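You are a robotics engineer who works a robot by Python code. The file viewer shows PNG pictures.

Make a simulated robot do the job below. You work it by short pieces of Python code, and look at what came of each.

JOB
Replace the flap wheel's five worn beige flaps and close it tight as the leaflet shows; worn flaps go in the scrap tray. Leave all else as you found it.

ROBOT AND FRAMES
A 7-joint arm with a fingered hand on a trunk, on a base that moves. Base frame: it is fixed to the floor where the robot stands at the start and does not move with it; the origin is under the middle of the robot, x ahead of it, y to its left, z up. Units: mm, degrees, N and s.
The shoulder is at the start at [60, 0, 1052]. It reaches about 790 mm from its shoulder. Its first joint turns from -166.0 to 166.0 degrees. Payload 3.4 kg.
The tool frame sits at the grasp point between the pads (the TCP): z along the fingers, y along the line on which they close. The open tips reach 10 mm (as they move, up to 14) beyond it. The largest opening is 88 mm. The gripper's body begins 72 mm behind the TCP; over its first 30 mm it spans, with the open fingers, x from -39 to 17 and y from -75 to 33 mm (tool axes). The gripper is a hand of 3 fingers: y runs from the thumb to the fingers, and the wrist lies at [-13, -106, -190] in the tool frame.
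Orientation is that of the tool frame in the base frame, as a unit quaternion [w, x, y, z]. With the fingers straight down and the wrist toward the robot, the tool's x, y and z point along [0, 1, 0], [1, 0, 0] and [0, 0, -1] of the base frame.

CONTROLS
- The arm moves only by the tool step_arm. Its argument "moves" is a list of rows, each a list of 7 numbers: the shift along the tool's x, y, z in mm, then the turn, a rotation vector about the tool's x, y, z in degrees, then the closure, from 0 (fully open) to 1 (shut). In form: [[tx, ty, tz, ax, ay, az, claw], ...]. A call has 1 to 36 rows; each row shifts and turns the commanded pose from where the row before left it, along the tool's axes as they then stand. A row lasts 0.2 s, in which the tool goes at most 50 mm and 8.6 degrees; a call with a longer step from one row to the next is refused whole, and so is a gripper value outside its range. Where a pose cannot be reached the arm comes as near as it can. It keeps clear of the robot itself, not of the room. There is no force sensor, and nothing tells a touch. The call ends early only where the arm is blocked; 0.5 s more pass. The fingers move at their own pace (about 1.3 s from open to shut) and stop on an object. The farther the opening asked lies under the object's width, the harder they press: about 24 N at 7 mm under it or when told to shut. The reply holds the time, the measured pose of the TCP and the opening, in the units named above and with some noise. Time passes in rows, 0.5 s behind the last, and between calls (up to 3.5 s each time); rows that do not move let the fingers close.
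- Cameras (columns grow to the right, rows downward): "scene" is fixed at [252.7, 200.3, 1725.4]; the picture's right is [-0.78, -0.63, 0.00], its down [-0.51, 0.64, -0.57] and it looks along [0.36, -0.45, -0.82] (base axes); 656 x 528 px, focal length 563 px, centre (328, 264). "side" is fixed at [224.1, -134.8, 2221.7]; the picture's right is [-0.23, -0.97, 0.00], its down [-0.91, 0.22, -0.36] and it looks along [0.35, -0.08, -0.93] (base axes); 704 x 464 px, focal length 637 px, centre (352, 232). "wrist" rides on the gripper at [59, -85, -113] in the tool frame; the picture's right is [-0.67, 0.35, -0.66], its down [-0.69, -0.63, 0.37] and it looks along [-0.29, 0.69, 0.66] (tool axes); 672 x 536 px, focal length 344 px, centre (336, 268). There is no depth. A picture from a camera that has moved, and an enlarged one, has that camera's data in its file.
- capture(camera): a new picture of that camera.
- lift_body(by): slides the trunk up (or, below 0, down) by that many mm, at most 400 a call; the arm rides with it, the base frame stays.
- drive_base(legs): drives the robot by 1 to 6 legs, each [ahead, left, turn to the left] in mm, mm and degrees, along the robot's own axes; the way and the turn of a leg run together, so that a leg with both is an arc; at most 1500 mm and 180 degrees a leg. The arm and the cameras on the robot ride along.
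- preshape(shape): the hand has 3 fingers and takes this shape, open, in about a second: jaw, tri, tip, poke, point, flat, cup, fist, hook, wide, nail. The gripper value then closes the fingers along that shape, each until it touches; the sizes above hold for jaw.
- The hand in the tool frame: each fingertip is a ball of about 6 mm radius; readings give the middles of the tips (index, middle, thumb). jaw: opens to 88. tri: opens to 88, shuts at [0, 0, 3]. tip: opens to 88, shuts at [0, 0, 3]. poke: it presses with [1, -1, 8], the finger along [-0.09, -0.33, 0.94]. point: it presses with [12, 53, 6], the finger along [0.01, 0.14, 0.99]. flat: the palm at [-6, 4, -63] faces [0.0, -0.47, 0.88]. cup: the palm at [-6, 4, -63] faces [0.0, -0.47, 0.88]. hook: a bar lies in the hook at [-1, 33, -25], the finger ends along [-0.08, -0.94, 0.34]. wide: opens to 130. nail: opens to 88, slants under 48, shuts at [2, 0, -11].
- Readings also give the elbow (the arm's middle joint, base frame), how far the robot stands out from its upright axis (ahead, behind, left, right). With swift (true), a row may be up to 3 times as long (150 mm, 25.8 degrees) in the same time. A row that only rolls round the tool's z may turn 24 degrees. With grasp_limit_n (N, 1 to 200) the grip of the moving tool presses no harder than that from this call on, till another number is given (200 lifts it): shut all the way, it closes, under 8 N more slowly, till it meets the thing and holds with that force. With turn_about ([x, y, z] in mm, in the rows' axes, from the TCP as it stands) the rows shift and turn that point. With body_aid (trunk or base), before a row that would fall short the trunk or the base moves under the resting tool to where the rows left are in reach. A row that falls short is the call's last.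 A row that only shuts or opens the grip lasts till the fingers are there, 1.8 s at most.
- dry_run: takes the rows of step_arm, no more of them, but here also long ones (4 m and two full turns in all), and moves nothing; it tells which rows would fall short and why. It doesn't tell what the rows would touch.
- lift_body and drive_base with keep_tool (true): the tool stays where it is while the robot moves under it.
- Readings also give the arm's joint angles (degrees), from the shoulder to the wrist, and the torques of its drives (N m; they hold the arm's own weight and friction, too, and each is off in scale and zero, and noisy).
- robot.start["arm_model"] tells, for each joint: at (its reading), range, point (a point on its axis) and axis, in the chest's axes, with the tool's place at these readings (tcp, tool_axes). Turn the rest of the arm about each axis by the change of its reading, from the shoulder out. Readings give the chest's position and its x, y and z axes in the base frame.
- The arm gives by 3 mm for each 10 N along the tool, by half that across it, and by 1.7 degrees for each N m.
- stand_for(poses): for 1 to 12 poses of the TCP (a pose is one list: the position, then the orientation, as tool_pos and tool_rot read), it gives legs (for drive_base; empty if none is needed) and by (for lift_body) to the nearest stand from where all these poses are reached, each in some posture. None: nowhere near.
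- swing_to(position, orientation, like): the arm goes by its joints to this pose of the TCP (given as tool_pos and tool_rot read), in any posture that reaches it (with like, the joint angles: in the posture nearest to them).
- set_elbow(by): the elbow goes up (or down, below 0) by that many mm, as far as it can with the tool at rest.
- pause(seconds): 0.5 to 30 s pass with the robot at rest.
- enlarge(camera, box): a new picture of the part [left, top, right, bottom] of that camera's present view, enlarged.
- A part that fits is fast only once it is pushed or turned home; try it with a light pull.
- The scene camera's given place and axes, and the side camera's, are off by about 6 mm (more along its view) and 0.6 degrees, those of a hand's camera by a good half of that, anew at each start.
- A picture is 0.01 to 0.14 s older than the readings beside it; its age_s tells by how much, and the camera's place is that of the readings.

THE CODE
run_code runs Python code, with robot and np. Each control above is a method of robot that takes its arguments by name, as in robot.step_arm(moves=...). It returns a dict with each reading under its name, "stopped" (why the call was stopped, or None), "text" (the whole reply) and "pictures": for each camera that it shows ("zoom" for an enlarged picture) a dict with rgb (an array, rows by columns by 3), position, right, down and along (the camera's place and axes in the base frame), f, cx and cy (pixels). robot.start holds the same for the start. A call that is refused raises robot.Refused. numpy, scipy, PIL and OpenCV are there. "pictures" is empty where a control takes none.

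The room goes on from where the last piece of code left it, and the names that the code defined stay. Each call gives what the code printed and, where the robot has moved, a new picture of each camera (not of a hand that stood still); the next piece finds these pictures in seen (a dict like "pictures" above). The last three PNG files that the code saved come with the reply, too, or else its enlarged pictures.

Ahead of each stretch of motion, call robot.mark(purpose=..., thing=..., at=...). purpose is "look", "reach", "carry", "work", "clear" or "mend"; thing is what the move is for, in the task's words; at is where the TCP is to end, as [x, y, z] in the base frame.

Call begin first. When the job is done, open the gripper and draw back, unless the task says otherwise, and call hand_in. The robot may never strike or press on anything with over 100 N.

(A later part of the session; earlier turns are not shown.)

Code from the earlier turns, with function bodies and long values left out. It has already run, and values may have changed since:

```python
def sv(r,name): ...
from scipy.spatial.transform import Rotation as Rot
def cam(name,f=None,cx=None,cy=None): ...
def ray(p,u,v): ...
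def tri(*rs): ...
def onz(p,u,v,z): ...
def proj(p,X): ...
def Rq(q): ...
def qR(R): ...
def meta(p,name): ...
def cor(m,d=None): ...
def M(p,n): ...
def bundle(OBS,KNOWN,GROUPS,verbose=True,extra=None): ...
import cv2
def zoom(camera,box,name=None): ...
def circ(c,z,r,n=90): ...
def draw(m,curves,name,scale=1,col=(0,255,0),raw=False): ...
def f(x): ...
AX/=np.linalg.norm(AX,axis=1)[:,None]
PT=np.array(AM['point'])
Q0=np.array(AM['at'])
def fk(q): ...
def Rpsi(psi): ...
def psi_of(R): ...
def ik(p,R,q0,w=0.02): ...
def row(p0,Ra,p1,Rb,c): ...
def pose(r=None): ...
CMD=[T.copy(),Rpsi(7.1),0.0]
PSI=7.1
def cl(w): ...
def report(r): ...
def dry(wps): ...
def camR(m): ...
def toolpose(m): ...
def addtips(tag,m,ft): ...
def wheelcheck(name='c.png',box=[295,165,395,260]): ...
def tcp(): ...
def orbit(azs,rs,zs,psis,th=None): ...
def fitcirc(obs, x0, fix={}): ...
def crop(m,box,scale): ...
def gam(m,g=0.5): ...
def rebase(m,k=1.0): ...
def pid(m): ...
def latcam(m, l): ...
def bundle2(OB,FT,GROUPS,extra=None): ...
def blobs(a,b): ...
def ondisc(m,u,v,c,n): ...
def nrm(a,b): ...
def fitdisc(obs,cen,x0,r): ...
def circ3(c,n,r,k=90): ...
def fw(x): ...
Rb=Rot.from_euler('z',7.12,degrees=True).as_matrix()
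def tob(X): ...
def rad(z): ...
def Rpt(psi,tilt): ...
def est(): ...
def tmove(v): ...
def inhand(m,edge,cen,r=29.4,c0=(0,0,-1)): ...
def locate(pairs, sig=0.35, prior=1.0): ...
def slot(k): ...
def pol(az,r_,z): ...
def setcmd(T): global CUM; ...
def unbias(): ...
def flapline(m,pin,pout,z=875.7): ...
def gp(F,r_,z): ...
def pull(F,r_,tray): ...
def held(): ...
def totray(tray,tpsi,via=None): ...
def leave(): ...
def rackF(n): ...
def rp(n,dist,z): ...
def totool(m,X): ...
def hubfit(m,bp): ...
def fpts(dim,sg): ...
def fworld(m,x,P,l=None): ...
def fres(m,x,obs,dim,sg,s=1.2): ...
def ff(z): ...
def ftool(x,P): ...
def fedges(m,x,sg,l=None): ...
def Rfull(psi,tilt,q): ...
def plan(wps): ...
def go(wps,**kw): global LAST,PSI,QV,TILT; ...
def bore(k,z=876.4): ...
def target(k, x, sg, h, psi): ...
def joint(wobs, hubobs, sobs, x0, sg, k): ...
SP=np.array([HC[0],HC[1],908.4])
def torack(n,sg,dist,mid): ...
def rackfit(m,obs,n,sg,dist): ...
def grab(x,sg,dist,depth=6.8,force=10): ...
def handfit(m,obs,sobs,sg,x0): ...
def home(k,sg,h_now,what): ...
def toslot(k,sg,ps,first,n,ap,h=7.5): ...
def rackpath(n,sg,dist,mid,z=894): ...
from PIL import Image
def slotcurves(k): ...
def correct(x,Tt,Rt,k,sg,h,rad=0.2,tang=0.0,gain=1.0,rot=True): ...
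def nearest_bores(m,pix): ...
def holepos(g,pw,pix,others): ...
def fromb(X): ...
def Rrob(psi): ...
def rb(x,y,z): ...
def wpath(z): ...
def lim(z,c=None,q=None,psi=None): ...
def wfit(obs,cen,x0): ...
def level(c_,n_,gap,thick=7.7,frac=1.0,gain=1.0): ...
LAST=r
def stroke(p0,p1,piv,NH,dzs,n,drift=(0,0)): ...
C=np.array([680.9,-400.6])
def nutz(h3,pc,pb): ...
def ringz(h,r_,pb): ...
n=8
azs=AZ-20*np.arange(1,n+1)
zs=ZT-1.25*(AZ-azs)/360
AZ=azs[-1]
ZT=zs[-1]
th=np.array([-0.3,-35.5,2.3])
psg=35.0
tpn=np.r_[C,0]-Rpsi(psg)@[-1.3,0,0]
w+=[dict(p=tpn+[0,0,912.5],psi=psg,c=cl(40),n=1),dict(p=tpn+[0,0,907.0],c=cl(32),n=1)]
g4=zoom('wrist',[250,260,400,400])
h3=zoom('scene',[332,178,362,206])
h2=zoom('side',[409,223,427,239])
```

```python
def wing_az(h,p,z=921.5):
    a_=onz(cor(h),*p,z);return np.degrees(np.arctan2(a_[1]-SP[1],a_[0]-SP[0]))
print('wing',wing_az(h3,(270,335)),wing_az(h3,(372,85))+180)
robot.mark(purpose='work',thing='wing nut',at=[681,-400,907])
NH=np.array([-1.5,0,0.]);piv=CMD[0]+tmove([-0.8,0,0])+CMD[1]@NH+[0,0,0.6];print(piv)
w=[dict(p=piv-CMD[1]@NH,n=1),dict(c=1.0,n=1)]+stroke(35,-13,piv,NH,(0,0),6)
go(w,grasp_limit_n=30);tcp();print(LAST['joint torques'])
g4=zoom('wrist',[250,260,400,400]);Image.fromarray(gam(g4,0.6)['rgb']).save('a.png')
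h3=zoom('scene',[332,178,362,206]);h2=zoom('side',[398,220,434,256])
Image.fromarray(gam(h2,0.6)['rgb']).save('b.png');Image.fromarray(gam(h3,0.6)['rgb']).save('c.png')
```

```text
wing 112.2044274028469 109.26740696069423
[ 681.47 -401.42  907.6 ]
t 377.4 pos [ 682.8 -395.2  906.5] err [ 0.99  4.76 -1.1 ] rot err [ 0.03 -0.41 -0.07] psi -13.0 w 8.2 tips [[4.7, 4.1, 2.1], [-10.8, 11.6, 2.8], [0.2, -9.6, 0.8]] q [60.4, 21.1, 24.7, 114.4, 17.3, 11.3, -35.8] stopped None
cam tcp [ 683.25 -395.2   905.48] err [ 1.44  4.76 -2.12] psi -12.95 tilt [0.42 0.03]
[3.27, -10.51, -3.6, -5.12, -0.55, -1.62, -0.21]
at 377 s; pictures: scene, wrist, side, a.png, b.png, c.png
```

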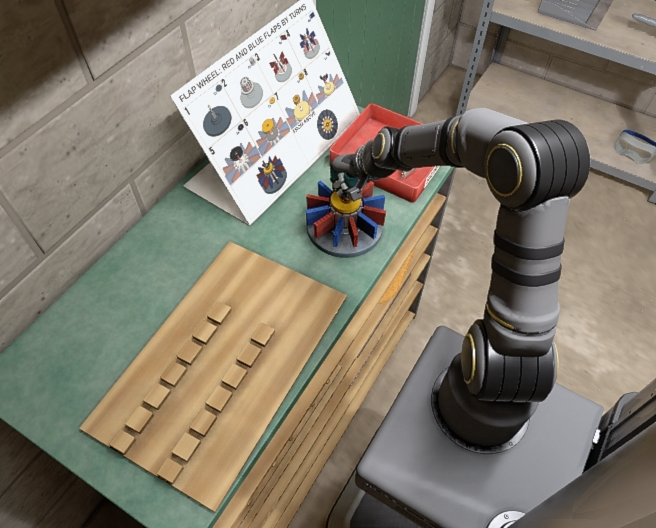

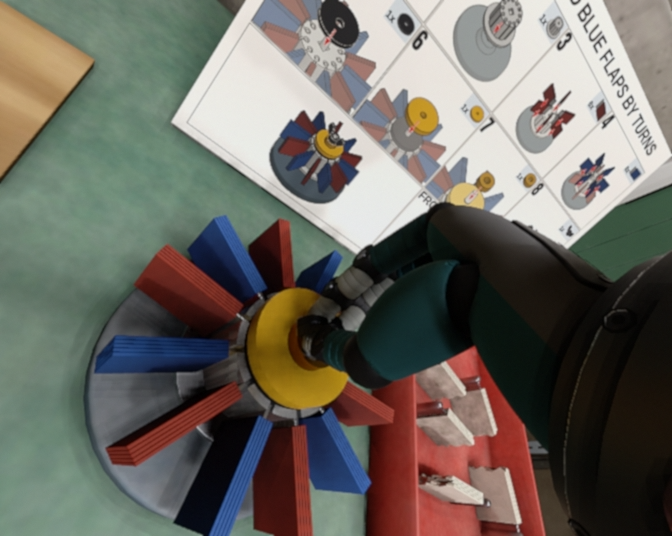

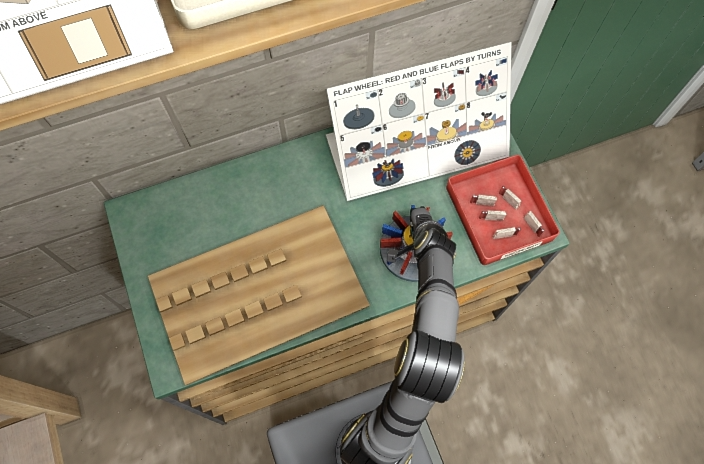

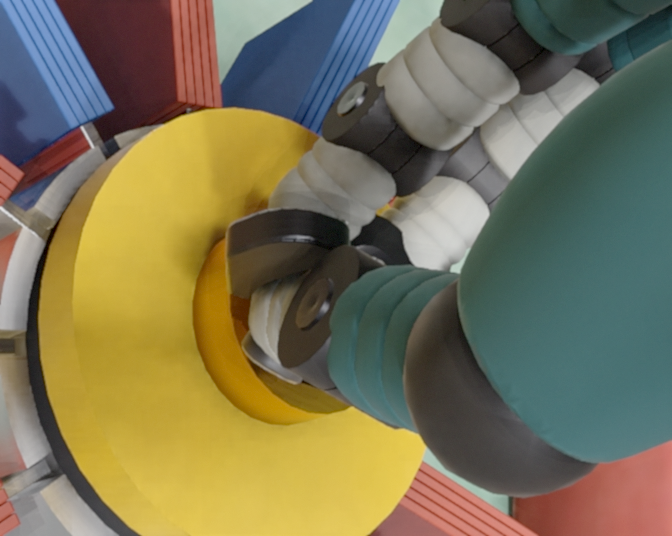

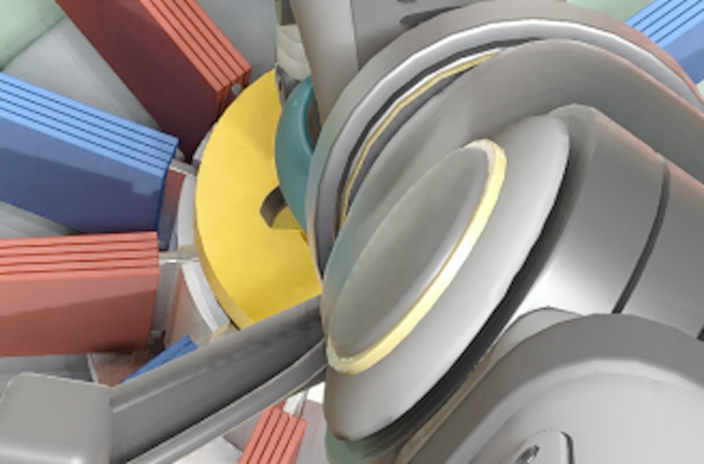

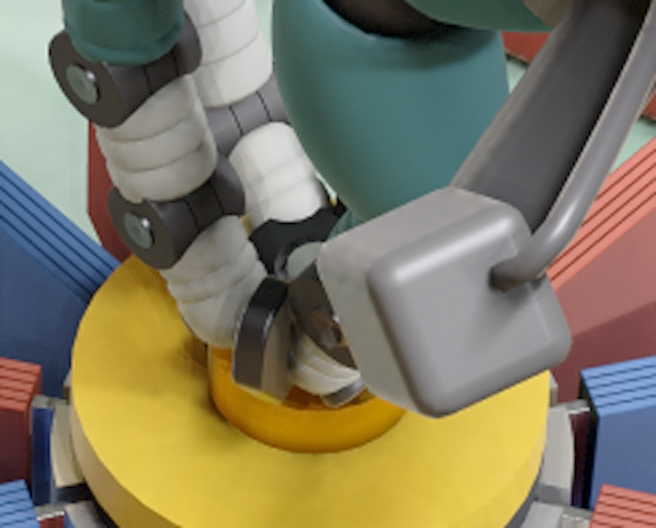

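```python
print('wing',wing_az(h3,(259,330)),'axis in tool',totool(g4,SP),Rpsi(PSI).T@(SP-est()))
def jac(q,P):
    R=np.eye(3);t=np.zeros(3);J=[]
    for i in range(7):
        p=R@PT[i]+t;a=R@AX[i];J.append(np.r_[np.cross(a,(P-p)/1000),a])
        Ri=Rot.from_rotvec(AX[i]*np.radians(q[i]-Q0[i])).as_matrix();t=t+R@(PT[i]-Ri@PT[i]);R=R@Ri
    return np.array(J)
# gravity model from unloaded readings
free=[([56.3,4.9,1.3,106.4,38.4,52.3,-74.7],[0.15,-8.01,-0.46,-4.54,0.25,-0.18,-0.01]),([58.4,58.4,-29.2,90.4,46.8,77.9,-171.0],[0.56,-12.18,-2.77,-2.6,-0.06,0.36,-0.06]),([96.6,98.0,5.2,107.2,-24.9,13.2,-154.2],[0.09,-8.53,0.02,1.85,-0.03,0.31,0.0]),([104.1,58.2,29.4,91.0,-2.9,65.3,-139.5],[0.33,-12.81,2.54,-2.1,0.23,0.35,0.01]),([68.6,52.6,40.2,69.6,4.6,77.0,-107.8],[0.17,-12.67,2.97,-3.37,0.39,-0.04,-0.06]),([81.1,40.8,46.0,95.1,10.6,42.9,-80.7],[0.16,-10.48,2.87,-3.29,0.22,-0.15,-0.07]),([73.7,50.0,46.2,78.5,4.0,63.5,-94.2],[0.4,-11.96,2.73,-2.8,0.22,0.49,0.13])]
def gfe(q):
    T,R,PP=fk(np.array(q));out=[]
    for P_,last in ((PP[3],3),(PP[5],5),(T,7)):
        c=jac(q,P_)[:,2].copy();c[last:]=0;out.append(c)
    return np.array(out).T
A=np.vstack([gfe(q) for q,t in free]);b=np.concatenate([t for q,t in free]);mm=np.linalg.lstsq(A,b,rcond=None)[0];print(mm,np.round((A@mm-b).reshape(-1,7).std(0),2))
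def wrench(q,tau):
    P=tob(SP)-[0,0,1051];J=jac(q,P);d_=np.array(tau)-gfe(q)@mm;Wt=1/np.array([.3,.5,.3,.3,.12,.2,.07])
    A_=np.vstack([J*Wt[:,None],np.diag([0,0,0,4,4,0])]);s=np.linalg.lstsq(A_,np.r_[d_*Wt,np.zeros(6)],rcond=None)[0];print('force',Rb@s[:3],'moment',Rb@s[3:],'sd',np.sqrt(np.linalg.inv(A_.T@A_)[5,5]).round(2))
wrench([68.2,53.0,48.4,74.6,-1.9,76.2,-105.6],[-4.69,-11.54,7.33,-3.12,2.05,-1.11,-0.46])
wrench(LAST['joint angles'],LAST['joint torques'])
```

```text
wing 108.57418630336431 axis in tool [-5.31 -0.76 -2.93] [-5.27 -0.58 -2.46]
[28.24 11.27  3.31] [0.16 0.48 0.24 0.24 0.06 0.19 0.06]
force [ 9.51  6.72 -1.12] moment [ 0.02  0.03 -0.12] sd 0.11
force [-2.8  -7.51  0.93] moment [-0.31 -0.01 -0.21] sd 0.18
at 377 s; pictures: none, as the robot has not moved
```

```python
NH=np.array([-5.3,-0.6,0.]);piv=np.array([680.3,-401.0,907.8])
w=stroke(-13,-35,piv,NH,(0,0),4)
print(CMD[0],w[0]['p'])
go(w);tcp();wrench(LAST['joint angles'],LAST['joint torques'])
g4=zoom('wrist',[250,260,400,400]);Image.fromarray(gam(g4,0.6)['rgb']).save('a.png')
h3=zoom('scene',[332,178,362,206]);h2=zoom('side',[398,220,434,256])
Image.fromarray(gam(h2,0.6)['rgb']).save('b.png');Image.fromarray(gam(h3,0.6)['rgb']).save('c.png')
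```

```text
[ 681.81 -399.96  907.6 ] [ 682.55 -396.16  907.8 ]
t 378.8 pos [ 685.3 -393.4  906.7] err [ 1.47  3.6  -1.1 ] rot err [-0.09 -0.57  0.28] psi -35.0 w 7.9 tips [[5.3, -0.1, 0.6], [-9.9, 11.7, 2.9], [-3.3, -7.7, 0.4]] q [10.9, 19.4, -22.9, 116.3, 3.2, 8.7, 8.9] stopped None
cam tcp [ 686.   -395.23  906.63] err [ 2.17  1.78 -1.17] psi -34.75 tilt [ 0.61 -0.2 ]
force [-3.01 -5.27  4.25] moment [-0.18 -0.06 -0.13] sd 0.19
at 379 s; pictures: scene, wrist, side, a.png, b.png, c.png
```

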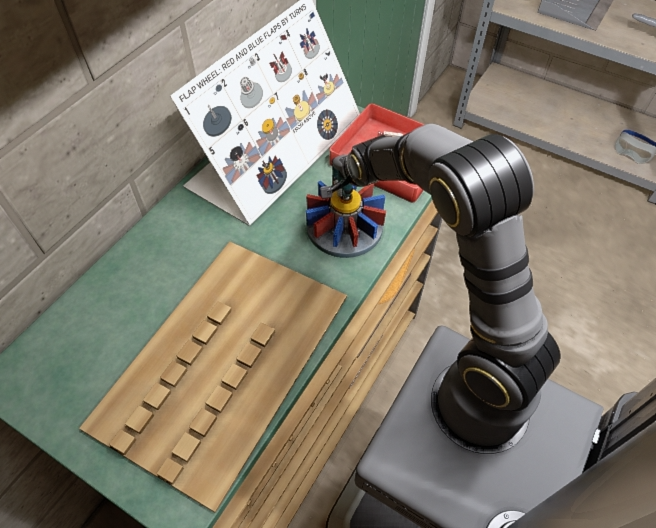

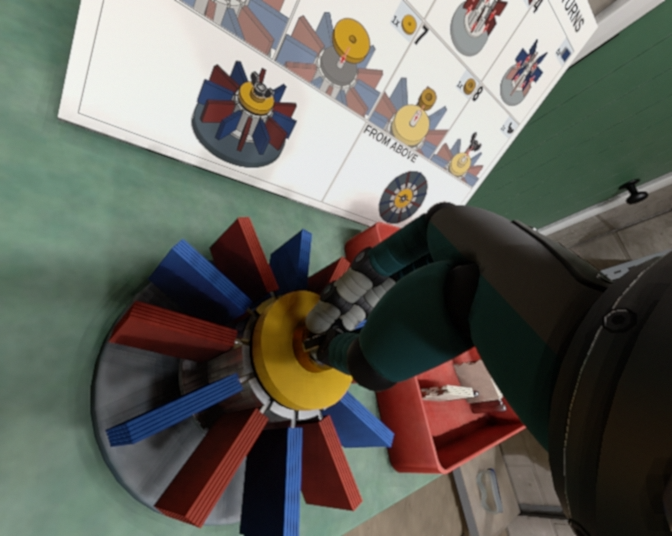

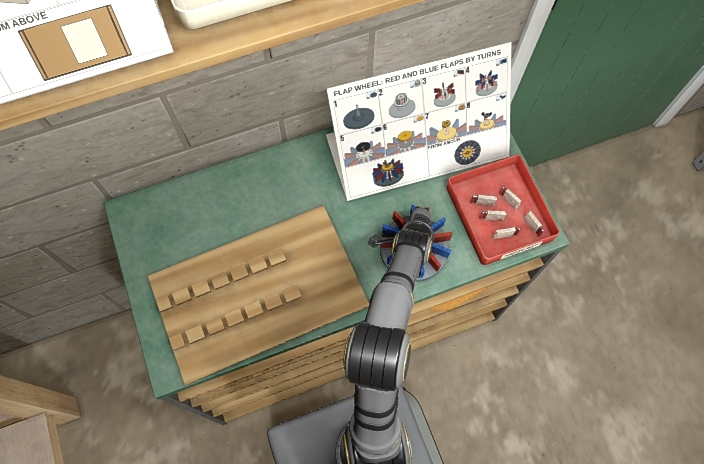

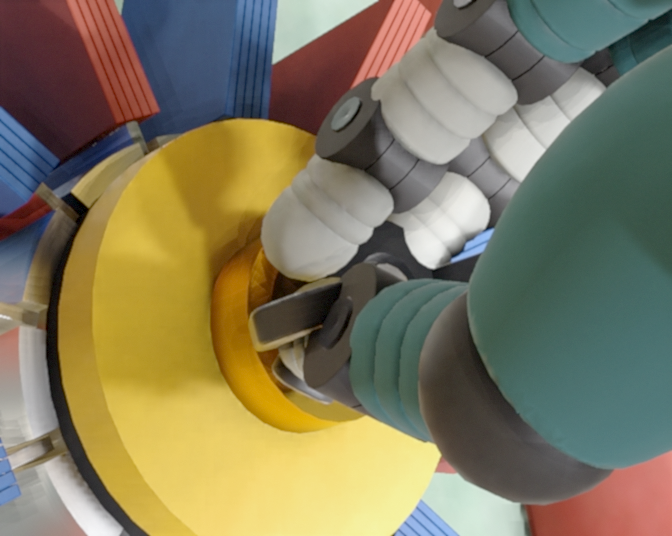

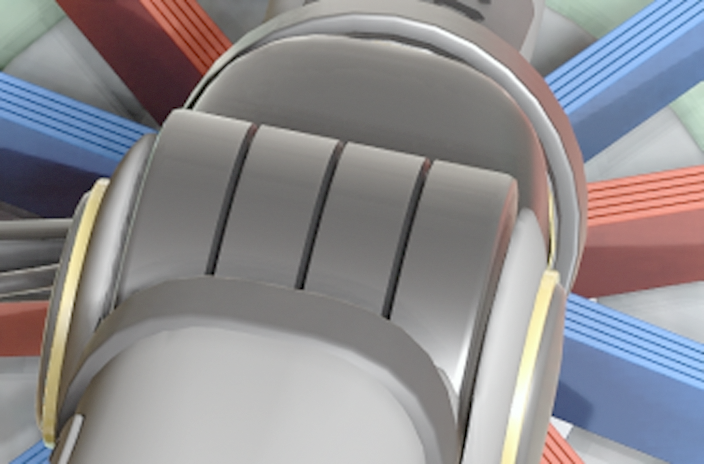

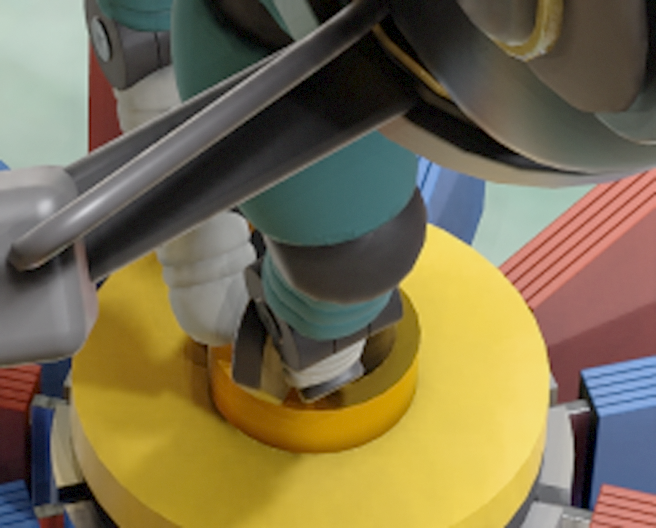

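```python
NH=np.array([-4.5,0,0.]);piv=np.array([680.5,-401.2,913.0])
w=[dict(c=cl(23),n=1),dict(p=piv-Rpsi(-33)@NH,psi=-33,n=1),dict(n=1)]
go(w);tcp();wrench(LAST['joint angles'],LAST['joint torques'])
g3=zoom('wrist',[250,260,400,400]);Image.fromarray(gam(g3,0.6)['rgb']).save('a.png');print(totool(g3,SP))
h3=zoom('scene',[332,178,362,206]);Image.fromarray(gam(h3,0.6)['rgb']).save('c.png')
```

```text
t 380.7 pos [ 683.4 -396.7  913.3] err [0.45 0.73 0.3 ] rot err [ 0.01 -0.26  0.13] psi -33.0 w 23.7 tips [[5.1, 17.5, 2.8], [-9.5, 16.7, 4.5], [-0.5, -17.4, 3.5]] q [15.1, 18.1, -19.1, 116.0, 4.0, 10.0, 4.9] stopped None
cam tcp [ 682.65 -396.12  912.99] err [-0.3   1.31 -0.01] psi -32.98 tilt [ 0.23 -0.08]
force [-2.73  0.21  2.88] moment [-0.   -0.17  0.1 ] sd 0.19
[-4.16  1.07  4.59]
at 381 s; pictures: scene, wrist, side, a.png, c.png
```

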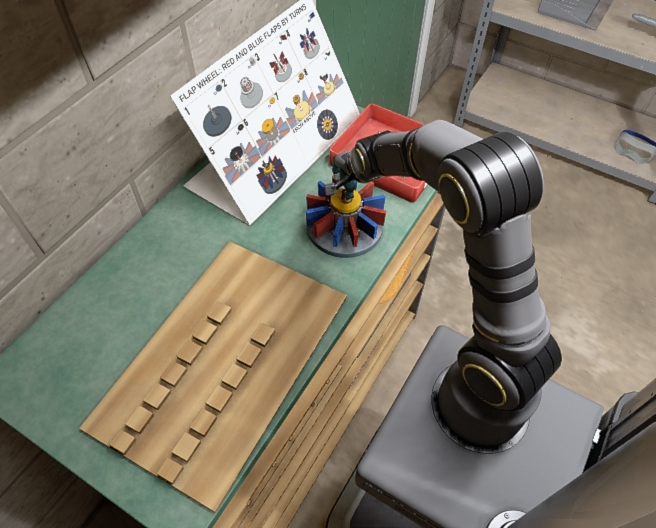

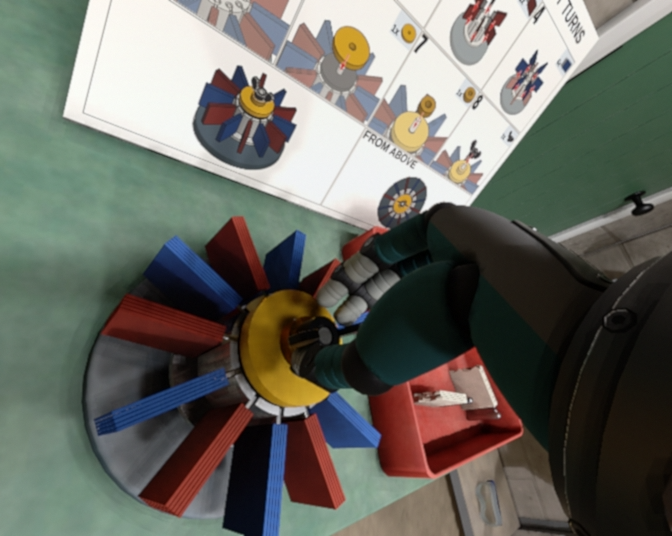

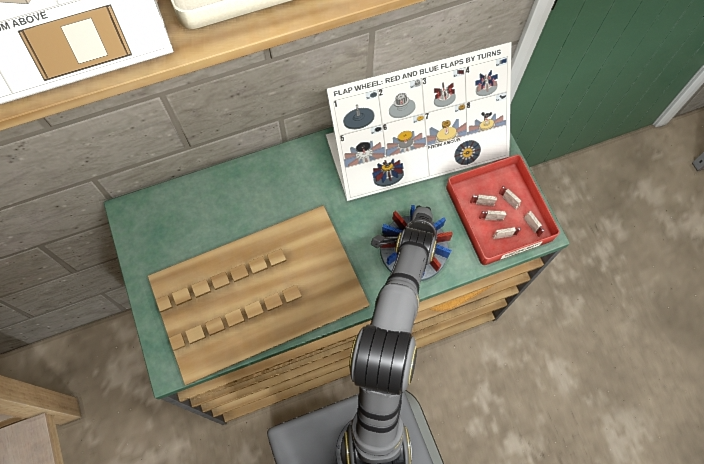

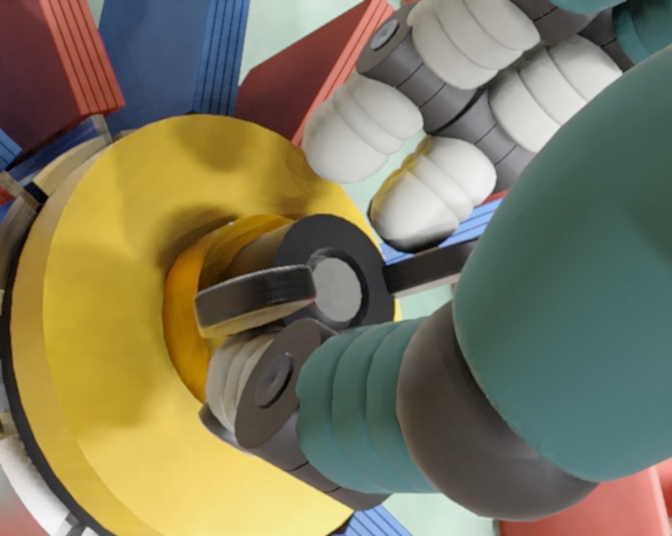

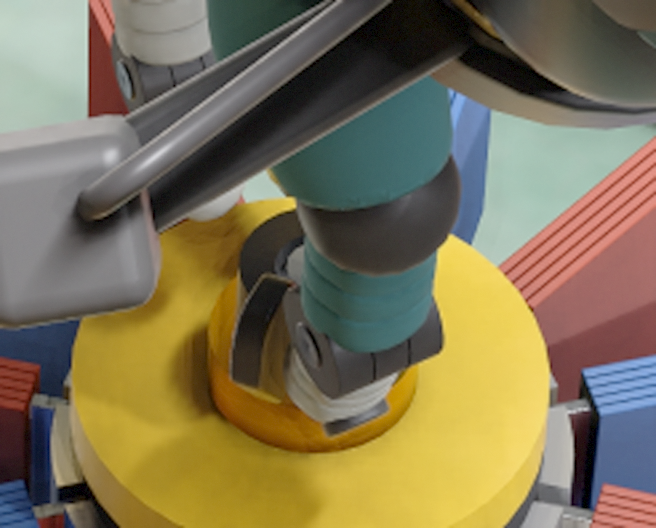

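```python
def wing_w(g,p,z=921.0):
    a_=onz(cor(g),*p,z);s_=onz(cor(g),*p_sp,908.4);return np.degrees(np.arctan2(a_[1]-s_[1],a_[0]-s_[0]))
p_sp=(336,288);print('wing before',wing_w(g3,(290,281),922))
w=stroke(-33,-63,piv,NH,(0,0),5)
go(w);tcp();wrench(LAST['joint angles'],LAST['joint torques'])
g4=zoom('wrist',[250,260,400,400]);Image.fromarray(gam(g4,0.6)['rgb']).save('a.png');print(totool(g4,SP))
h3=zoom('scene',[332,178,362,206]);Image.fromarray(gam(h3,0.6)['rgb']).save('c.png')
h2=zoom('side',[398,220,434,256]);Image.fromarray(gam(h2,0.6)['rgb']).save('b.png')
```

```text
wing before 104.55815754637395
t 382.3 pos [ 686.5 -397.3  911.2] err [ 1.99  1.86 -1.8 ] rot err [-0.14 -0.39  0.54] psi -63.0 w 23.3 tips [[5.2, 16.9, 3.3], [-9.4, 18.3, 4.2], [-3.1, -19.7, 2.5]] q [-22.3, 32.8, -55.6, 110.7, 0.8, 21.8, 47.1] stopped None
cam tcp [ 686.42 -397.79  911.42] err [ 1.91  1.37 -1.58] psi -62.42 tilt [ 0.43 -0.12]
force [-5.04 -1.    3.58] moment [-0.22 -0.09 -0.45] sd 0.16
[-5.67 -0.25  2.98]
at 382 s; pictures: scene, wrist, side, a.png, c.png, b.png
```

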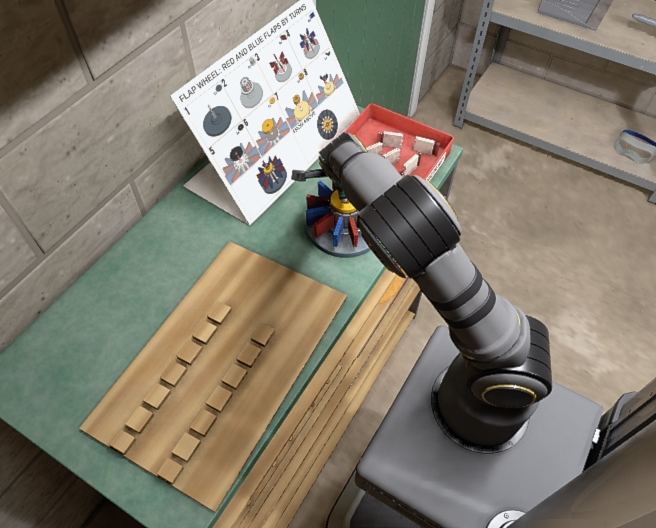

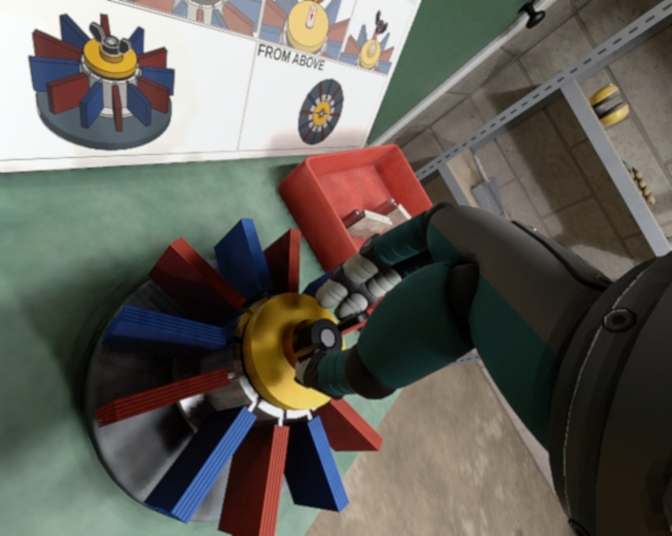

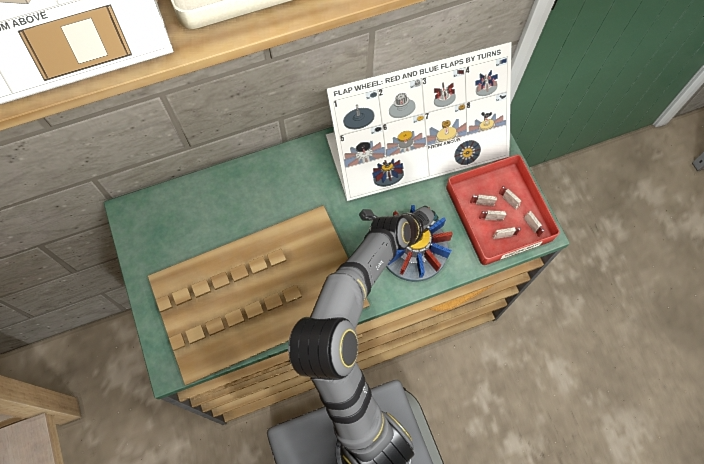

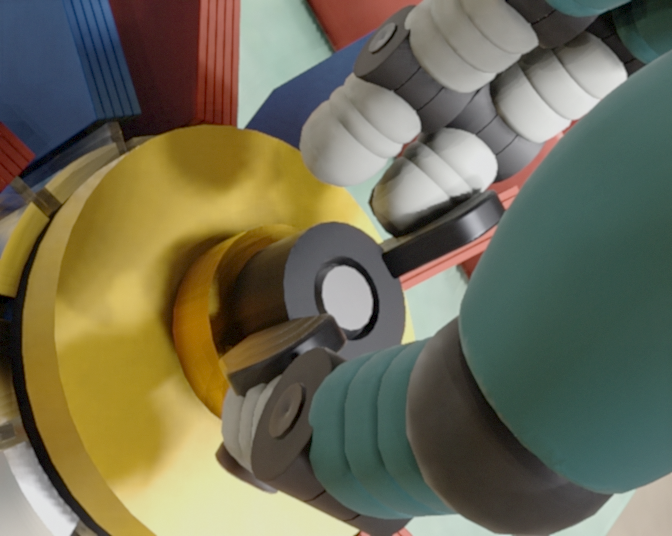

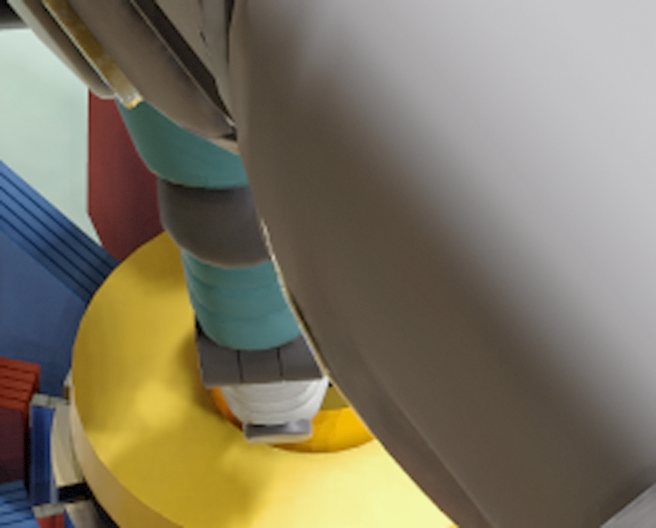

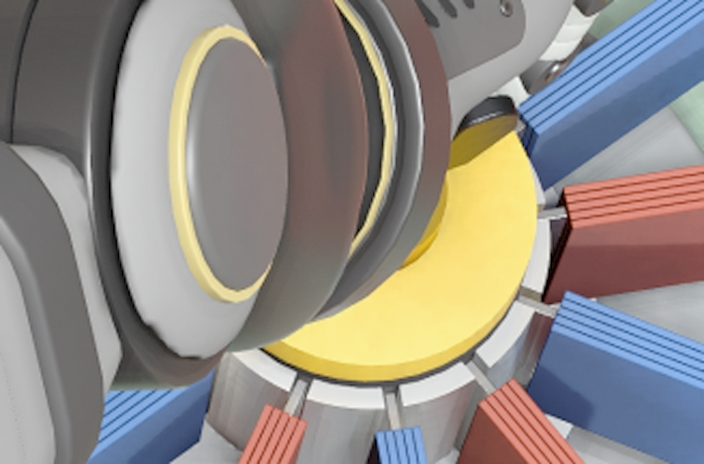

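```python
a_=onz(cor(g4),322,335,921.5);b_=onz(cor(g4),487,205,921.5);print('wing now',np.degrees(np.arctan2(*(a_-b_)[[1,0]])),np.linalg.norm(a_-b_))
p_sp=(347,297);print(wing_w(g4,(322,335),921.5),wing_w(g4,(487,205),921.5)+180, 'side',wing_az(h2,(493,105))+180)
a_=onz(cor(g3),300,278,921.5);print(wing_w.__name__)
h2=zoom('side',[376,200,456,285],'b.png')
```

```text
wing now 94.65991564413632 34.17779008384124
91.39570362956363 98.13270996311593 side 95.11969811497093
wing_w
at 382 s; pictures: b.png
```

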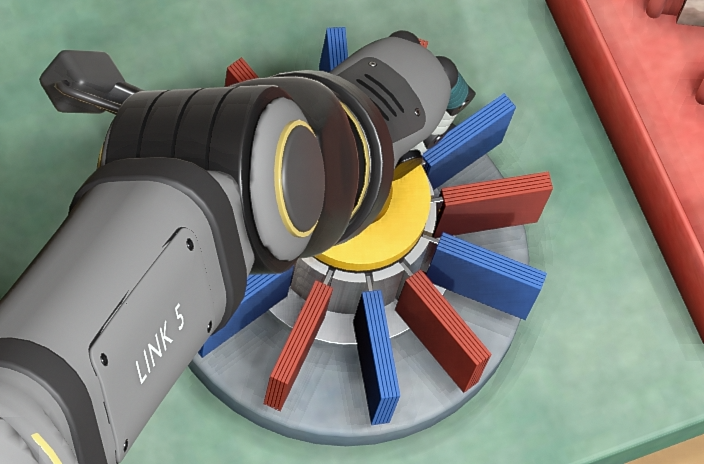

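```python
w=stroke(-63,-79,piv+[0.8,0.3,0.5],NH,(0,0),4)
for x_ in w: x_['c']=cl(19)
dry(w);go(w);tcp();wrench(LAST['joint angles'],LAST['joint torques'])
g4=zoom('wrist',[250,260,400,400]);Image.fromarray(gam(g4,0.6)['rgb']).save('a.png');print(totool(g4,SP))
h2=zoom('side',[398,220,434,256]);Image.fromarray(gam(h2,0.6)['rgb']).save('b.png')
```

```text
4 every row is in reach
fingertips at the last pose, as now bent (base frame): [[694.0, -416.0, 909.0], [681.0, -420.0, 908.0], [679.0, -381.0, 909.0]]
t 383.8 pos [ 688.1 -400.1  912.2] err [ 2.38 -0.06 -1.3 ] rot err [-0.18 -0.48  0.71] psi -79.0 w 18.1 tips [[4.6, 11.7, 2.8], [-7.1, 18.2, 4.2], [-10.7, -15.6, 1.2]] q [-26.1, 41.6, -60.7, 104.3, 4.5, 33.4, 61.3] stopped None
cam tcp [ 688.11 -399.86  913.82] err [2.4  0.18 0.32] psi -78.28 tilt [ 0.52 -0.23]
force [-5.11  0.32  1.65] moment [-0.1   0.   -0.47] sd 0.16
[-6.78 -1.08  5.36]
at 384 s; pictures: scene, wrist, side, a.png, b.png
```

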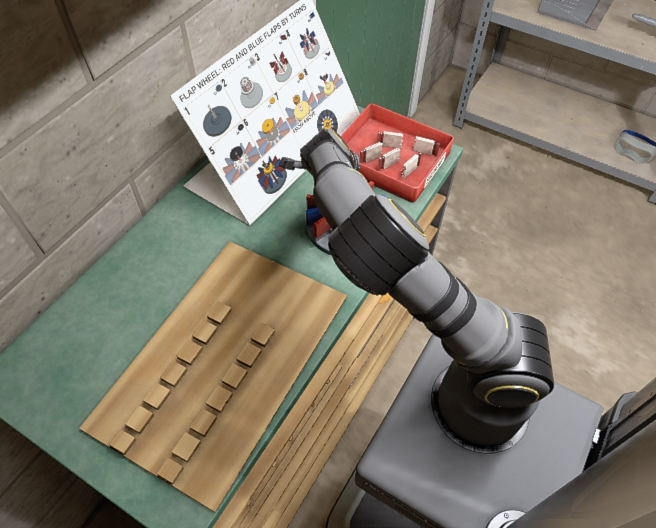

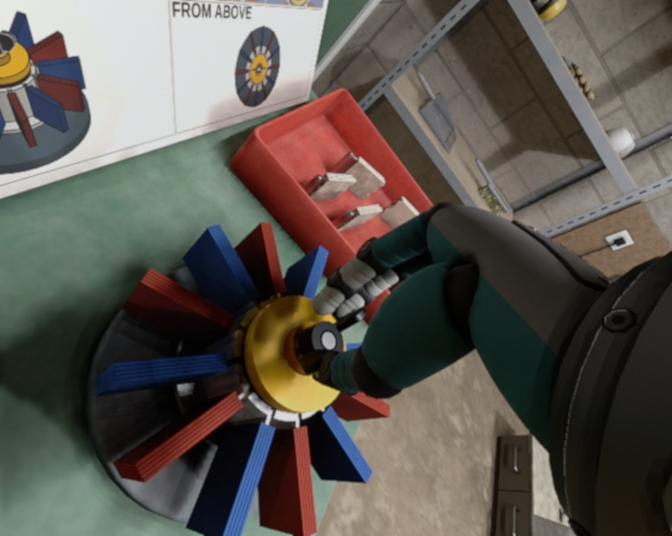

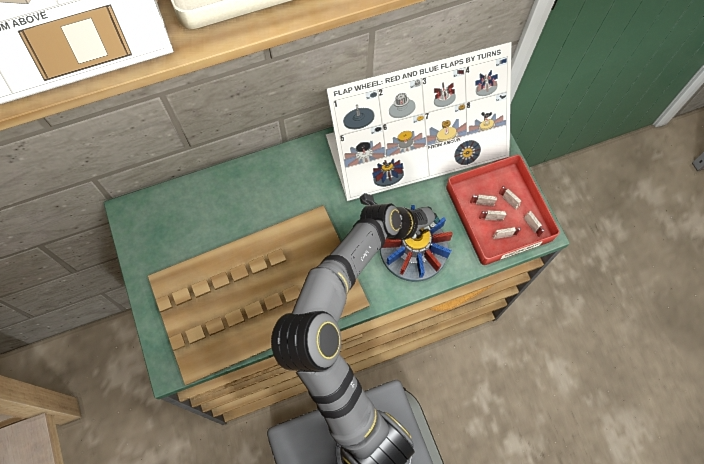

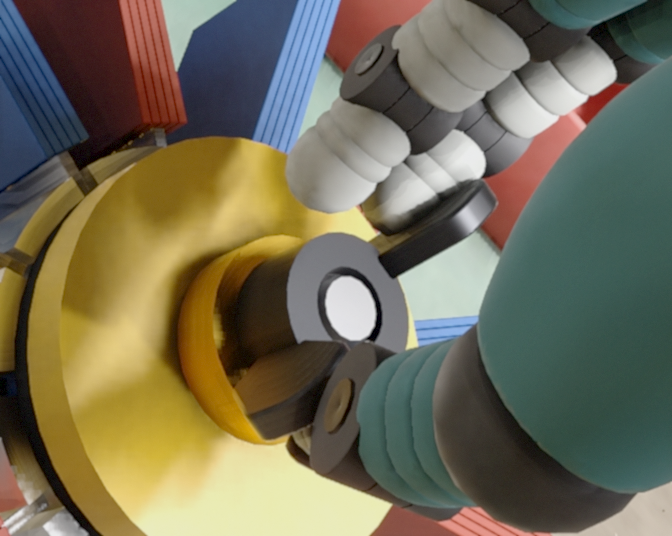

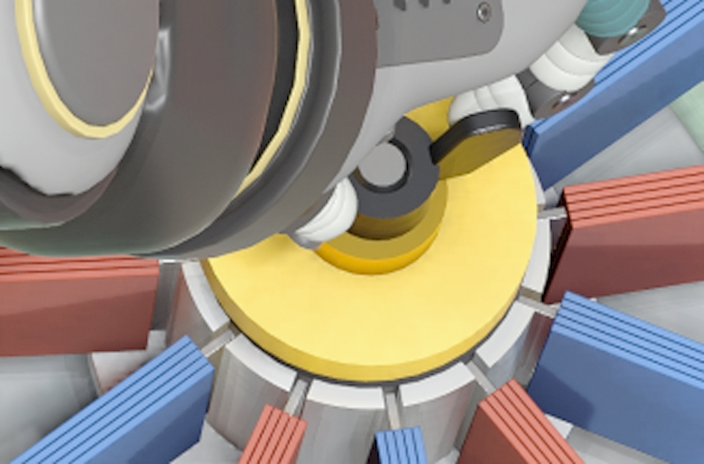

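```python
print('side',wing_az(h2,(496,117))+180)
robot.mark(purpose='clear',thing='wing nut',at=[672,-385,960])
w=stroke(-79,-45,piv+[0.8,0.3,0.5],NH,(0,1),4)
w[2]['c']=cl(28);w[3]['c']=cl(38)
w+=[dict(d=[0,0,16],c=cl(50),n=1),dict(d=[0,4,22],c=cl(64),psi=-40,n=1)]
go(w);tcp()
g4=zoom('wrist',[220,290,350,410]);Image.fromarray(gam(g4,0.6)['rgb']).save('a.png')
h3=zoom('scene',[332,178,362,206]);Image.fromarray(gam(h3,0.6)['rgb']).save('c.png')
h2=zoom('side',[398,220,434,256]);Image.fromarray(gam(h2,0.6)['rgb']).save('b.png')
```

```text
side 88.37618933289264
t 385.6 pos [ 685.5 -390.7  949.4] err [ 1.02  3.02 -3.1 ] rot err [-0.06 -0.15  0.05] psi -40.0 w 62.7 tips [[5.1, 37.3, 3.8], [-8.9, 36.9, 3.3], [0.2, -38.6, 2.1]] q [-6.3, 16.2, -39.5, 114.0, -2.1, 17.7, 20.1] stopped None
cam tcp [ 684.47 -390.51  950.31] err [-0.01  3.21 -2.19] psi -39.98 tilt [ 0.12 -0.14]
at 386 s; pictures: scene, wrist, side, a.png, c.png, b.png
```

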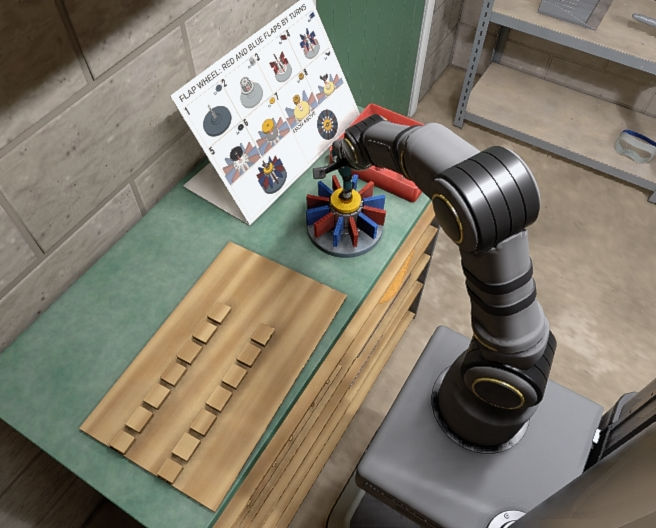

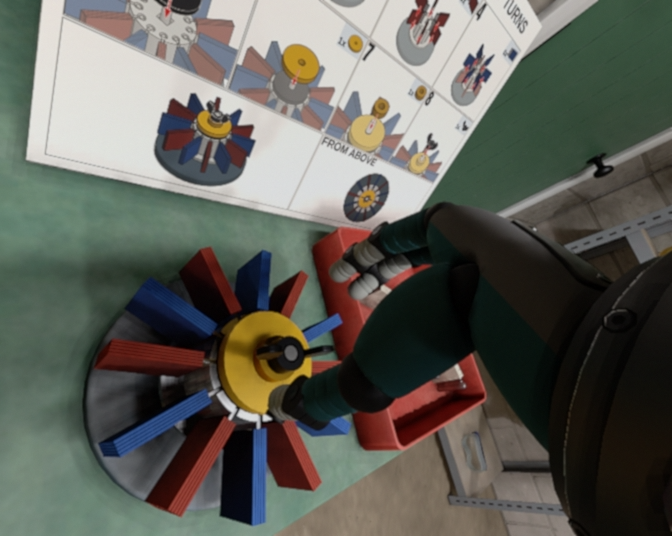

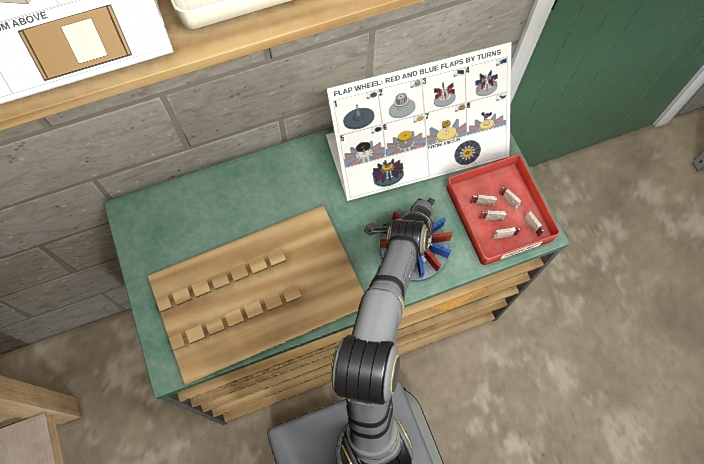

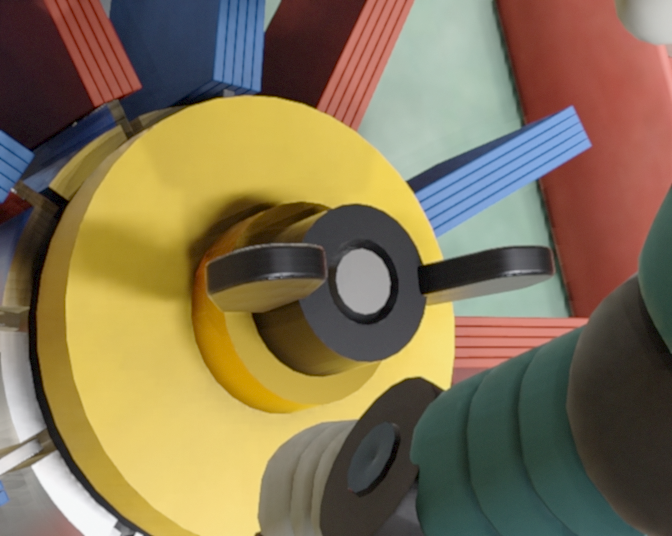

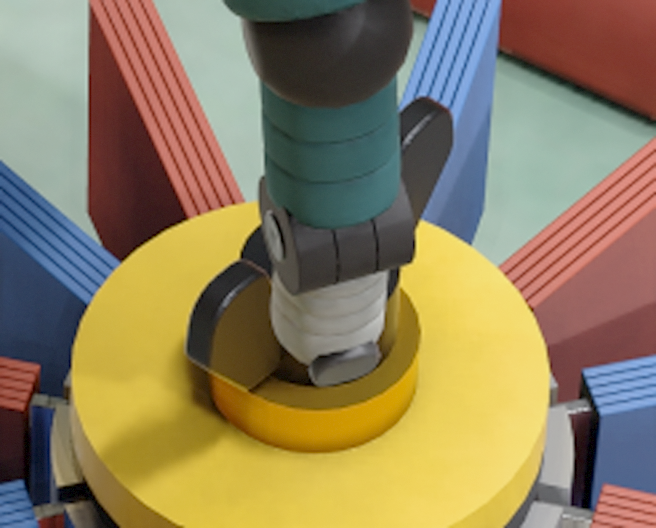

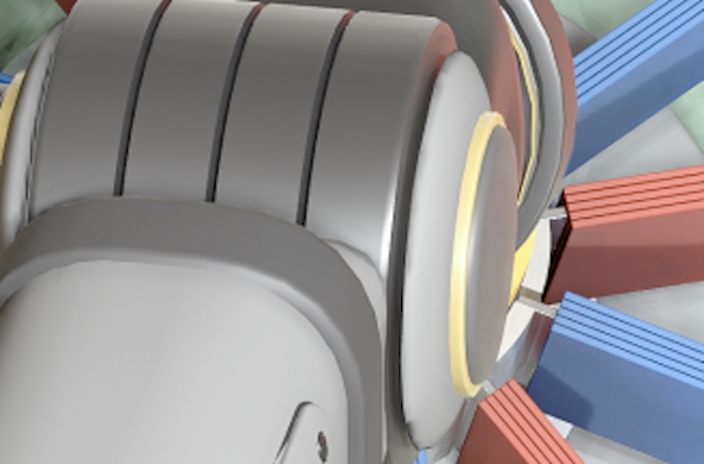

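```python
a_=onz(cor(g4),305,261,921.5);b_=onz(cor(g4),535,260,921.5);print('wing now',np.degrees(np.arctan2(*(a_-b_)[[1,0]])))
w=[dict(d=[-8,10,26],psi=-33,c=cl(76),n=1),dict(p=[610,-290,1030],psi=8,c=0.0,n=5)]
robot.mark(purpose='clear',thing='flap wheel',at=[610,-290,1030])
dry(w);go(w)
f1=zoom('side',[376,195,456,285],'a.png');f2=zoom('scene',[295,160,400,262],'b.png');f3=zoom('side',[440,148,570,270],'c.png')
```

```text
wing now 88.42850203881947
6 every row is in reach
fingertips at the last pose, as now bent (base frame): [[646.0, -279.0, 1024.0], [648.0, -293.0, 1025.0], [572.0, -295.0, 1026.0]]
t 387.4 pos [ 608.1 -291.2 1027.8] err [-1.9 -1.2 -2.2] rot err [-0.3  -0.35  0.19] psi 8.0 w 81.6 tips [[5.1, 49.6, 2.5], [-10.4, 49.3, 4.4], [0.1, -50.2, 0.9]] q [-4.3, -16.0, -33.7, 127.0, 16.9, 35.2, -43.1] stopped None
at 388 s; pictures: scene, wrist, side, a.png, b.png, c.png
```

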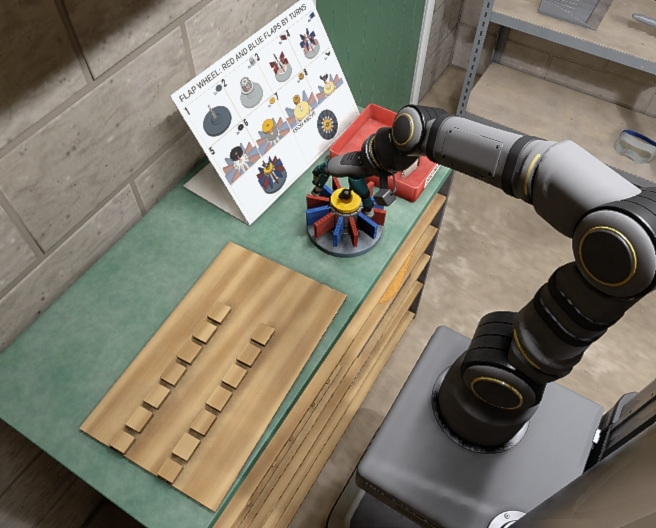

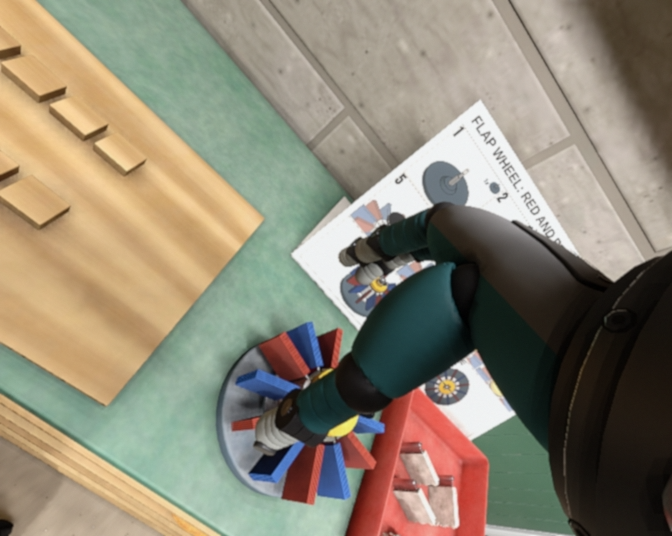

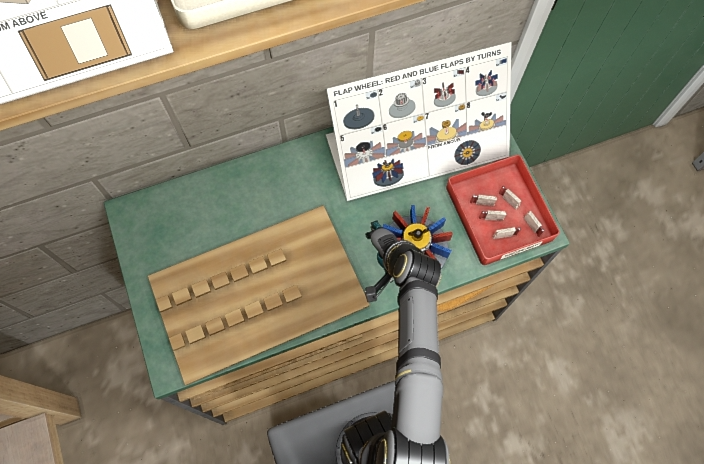

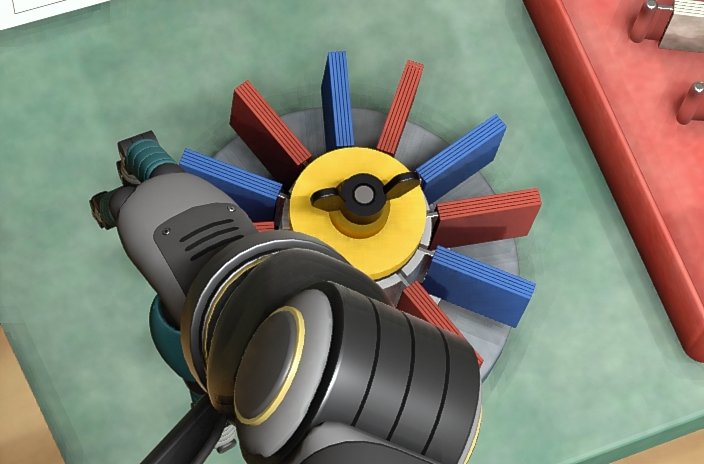

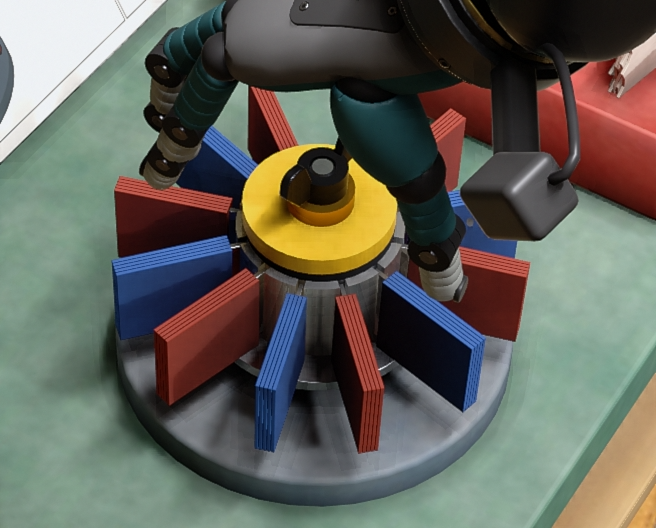

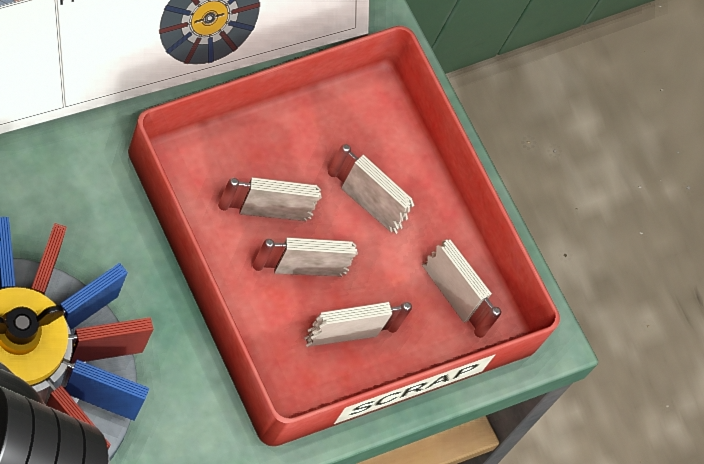

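```python
for nm,fn in (('side','a.png'),('scene','b.png')):
    A_=robot.start['pictures'][nm]['rgb'];B_=robot.capture(camera=nm)['pictures'][nm]['rgb']
    Image.fromarray(np.hstack([A_,B_])).save(fn)
A_=robot.start['pictures']['side']['rgb'][195:285,372:462];B_=robot.capture(camera='side')['pictures']['side']['rgb'][195:285,372:462]
Image.fromarray(cv2.resize(np.ascontiguousarray(np.hstack([A_,B_])),None,fx=6,fy=6,interpolation=cv2.INTER_CUBIC)).save('c.png')
```

```text
at 392 s; pictures: a.png, b.png, c.png
```

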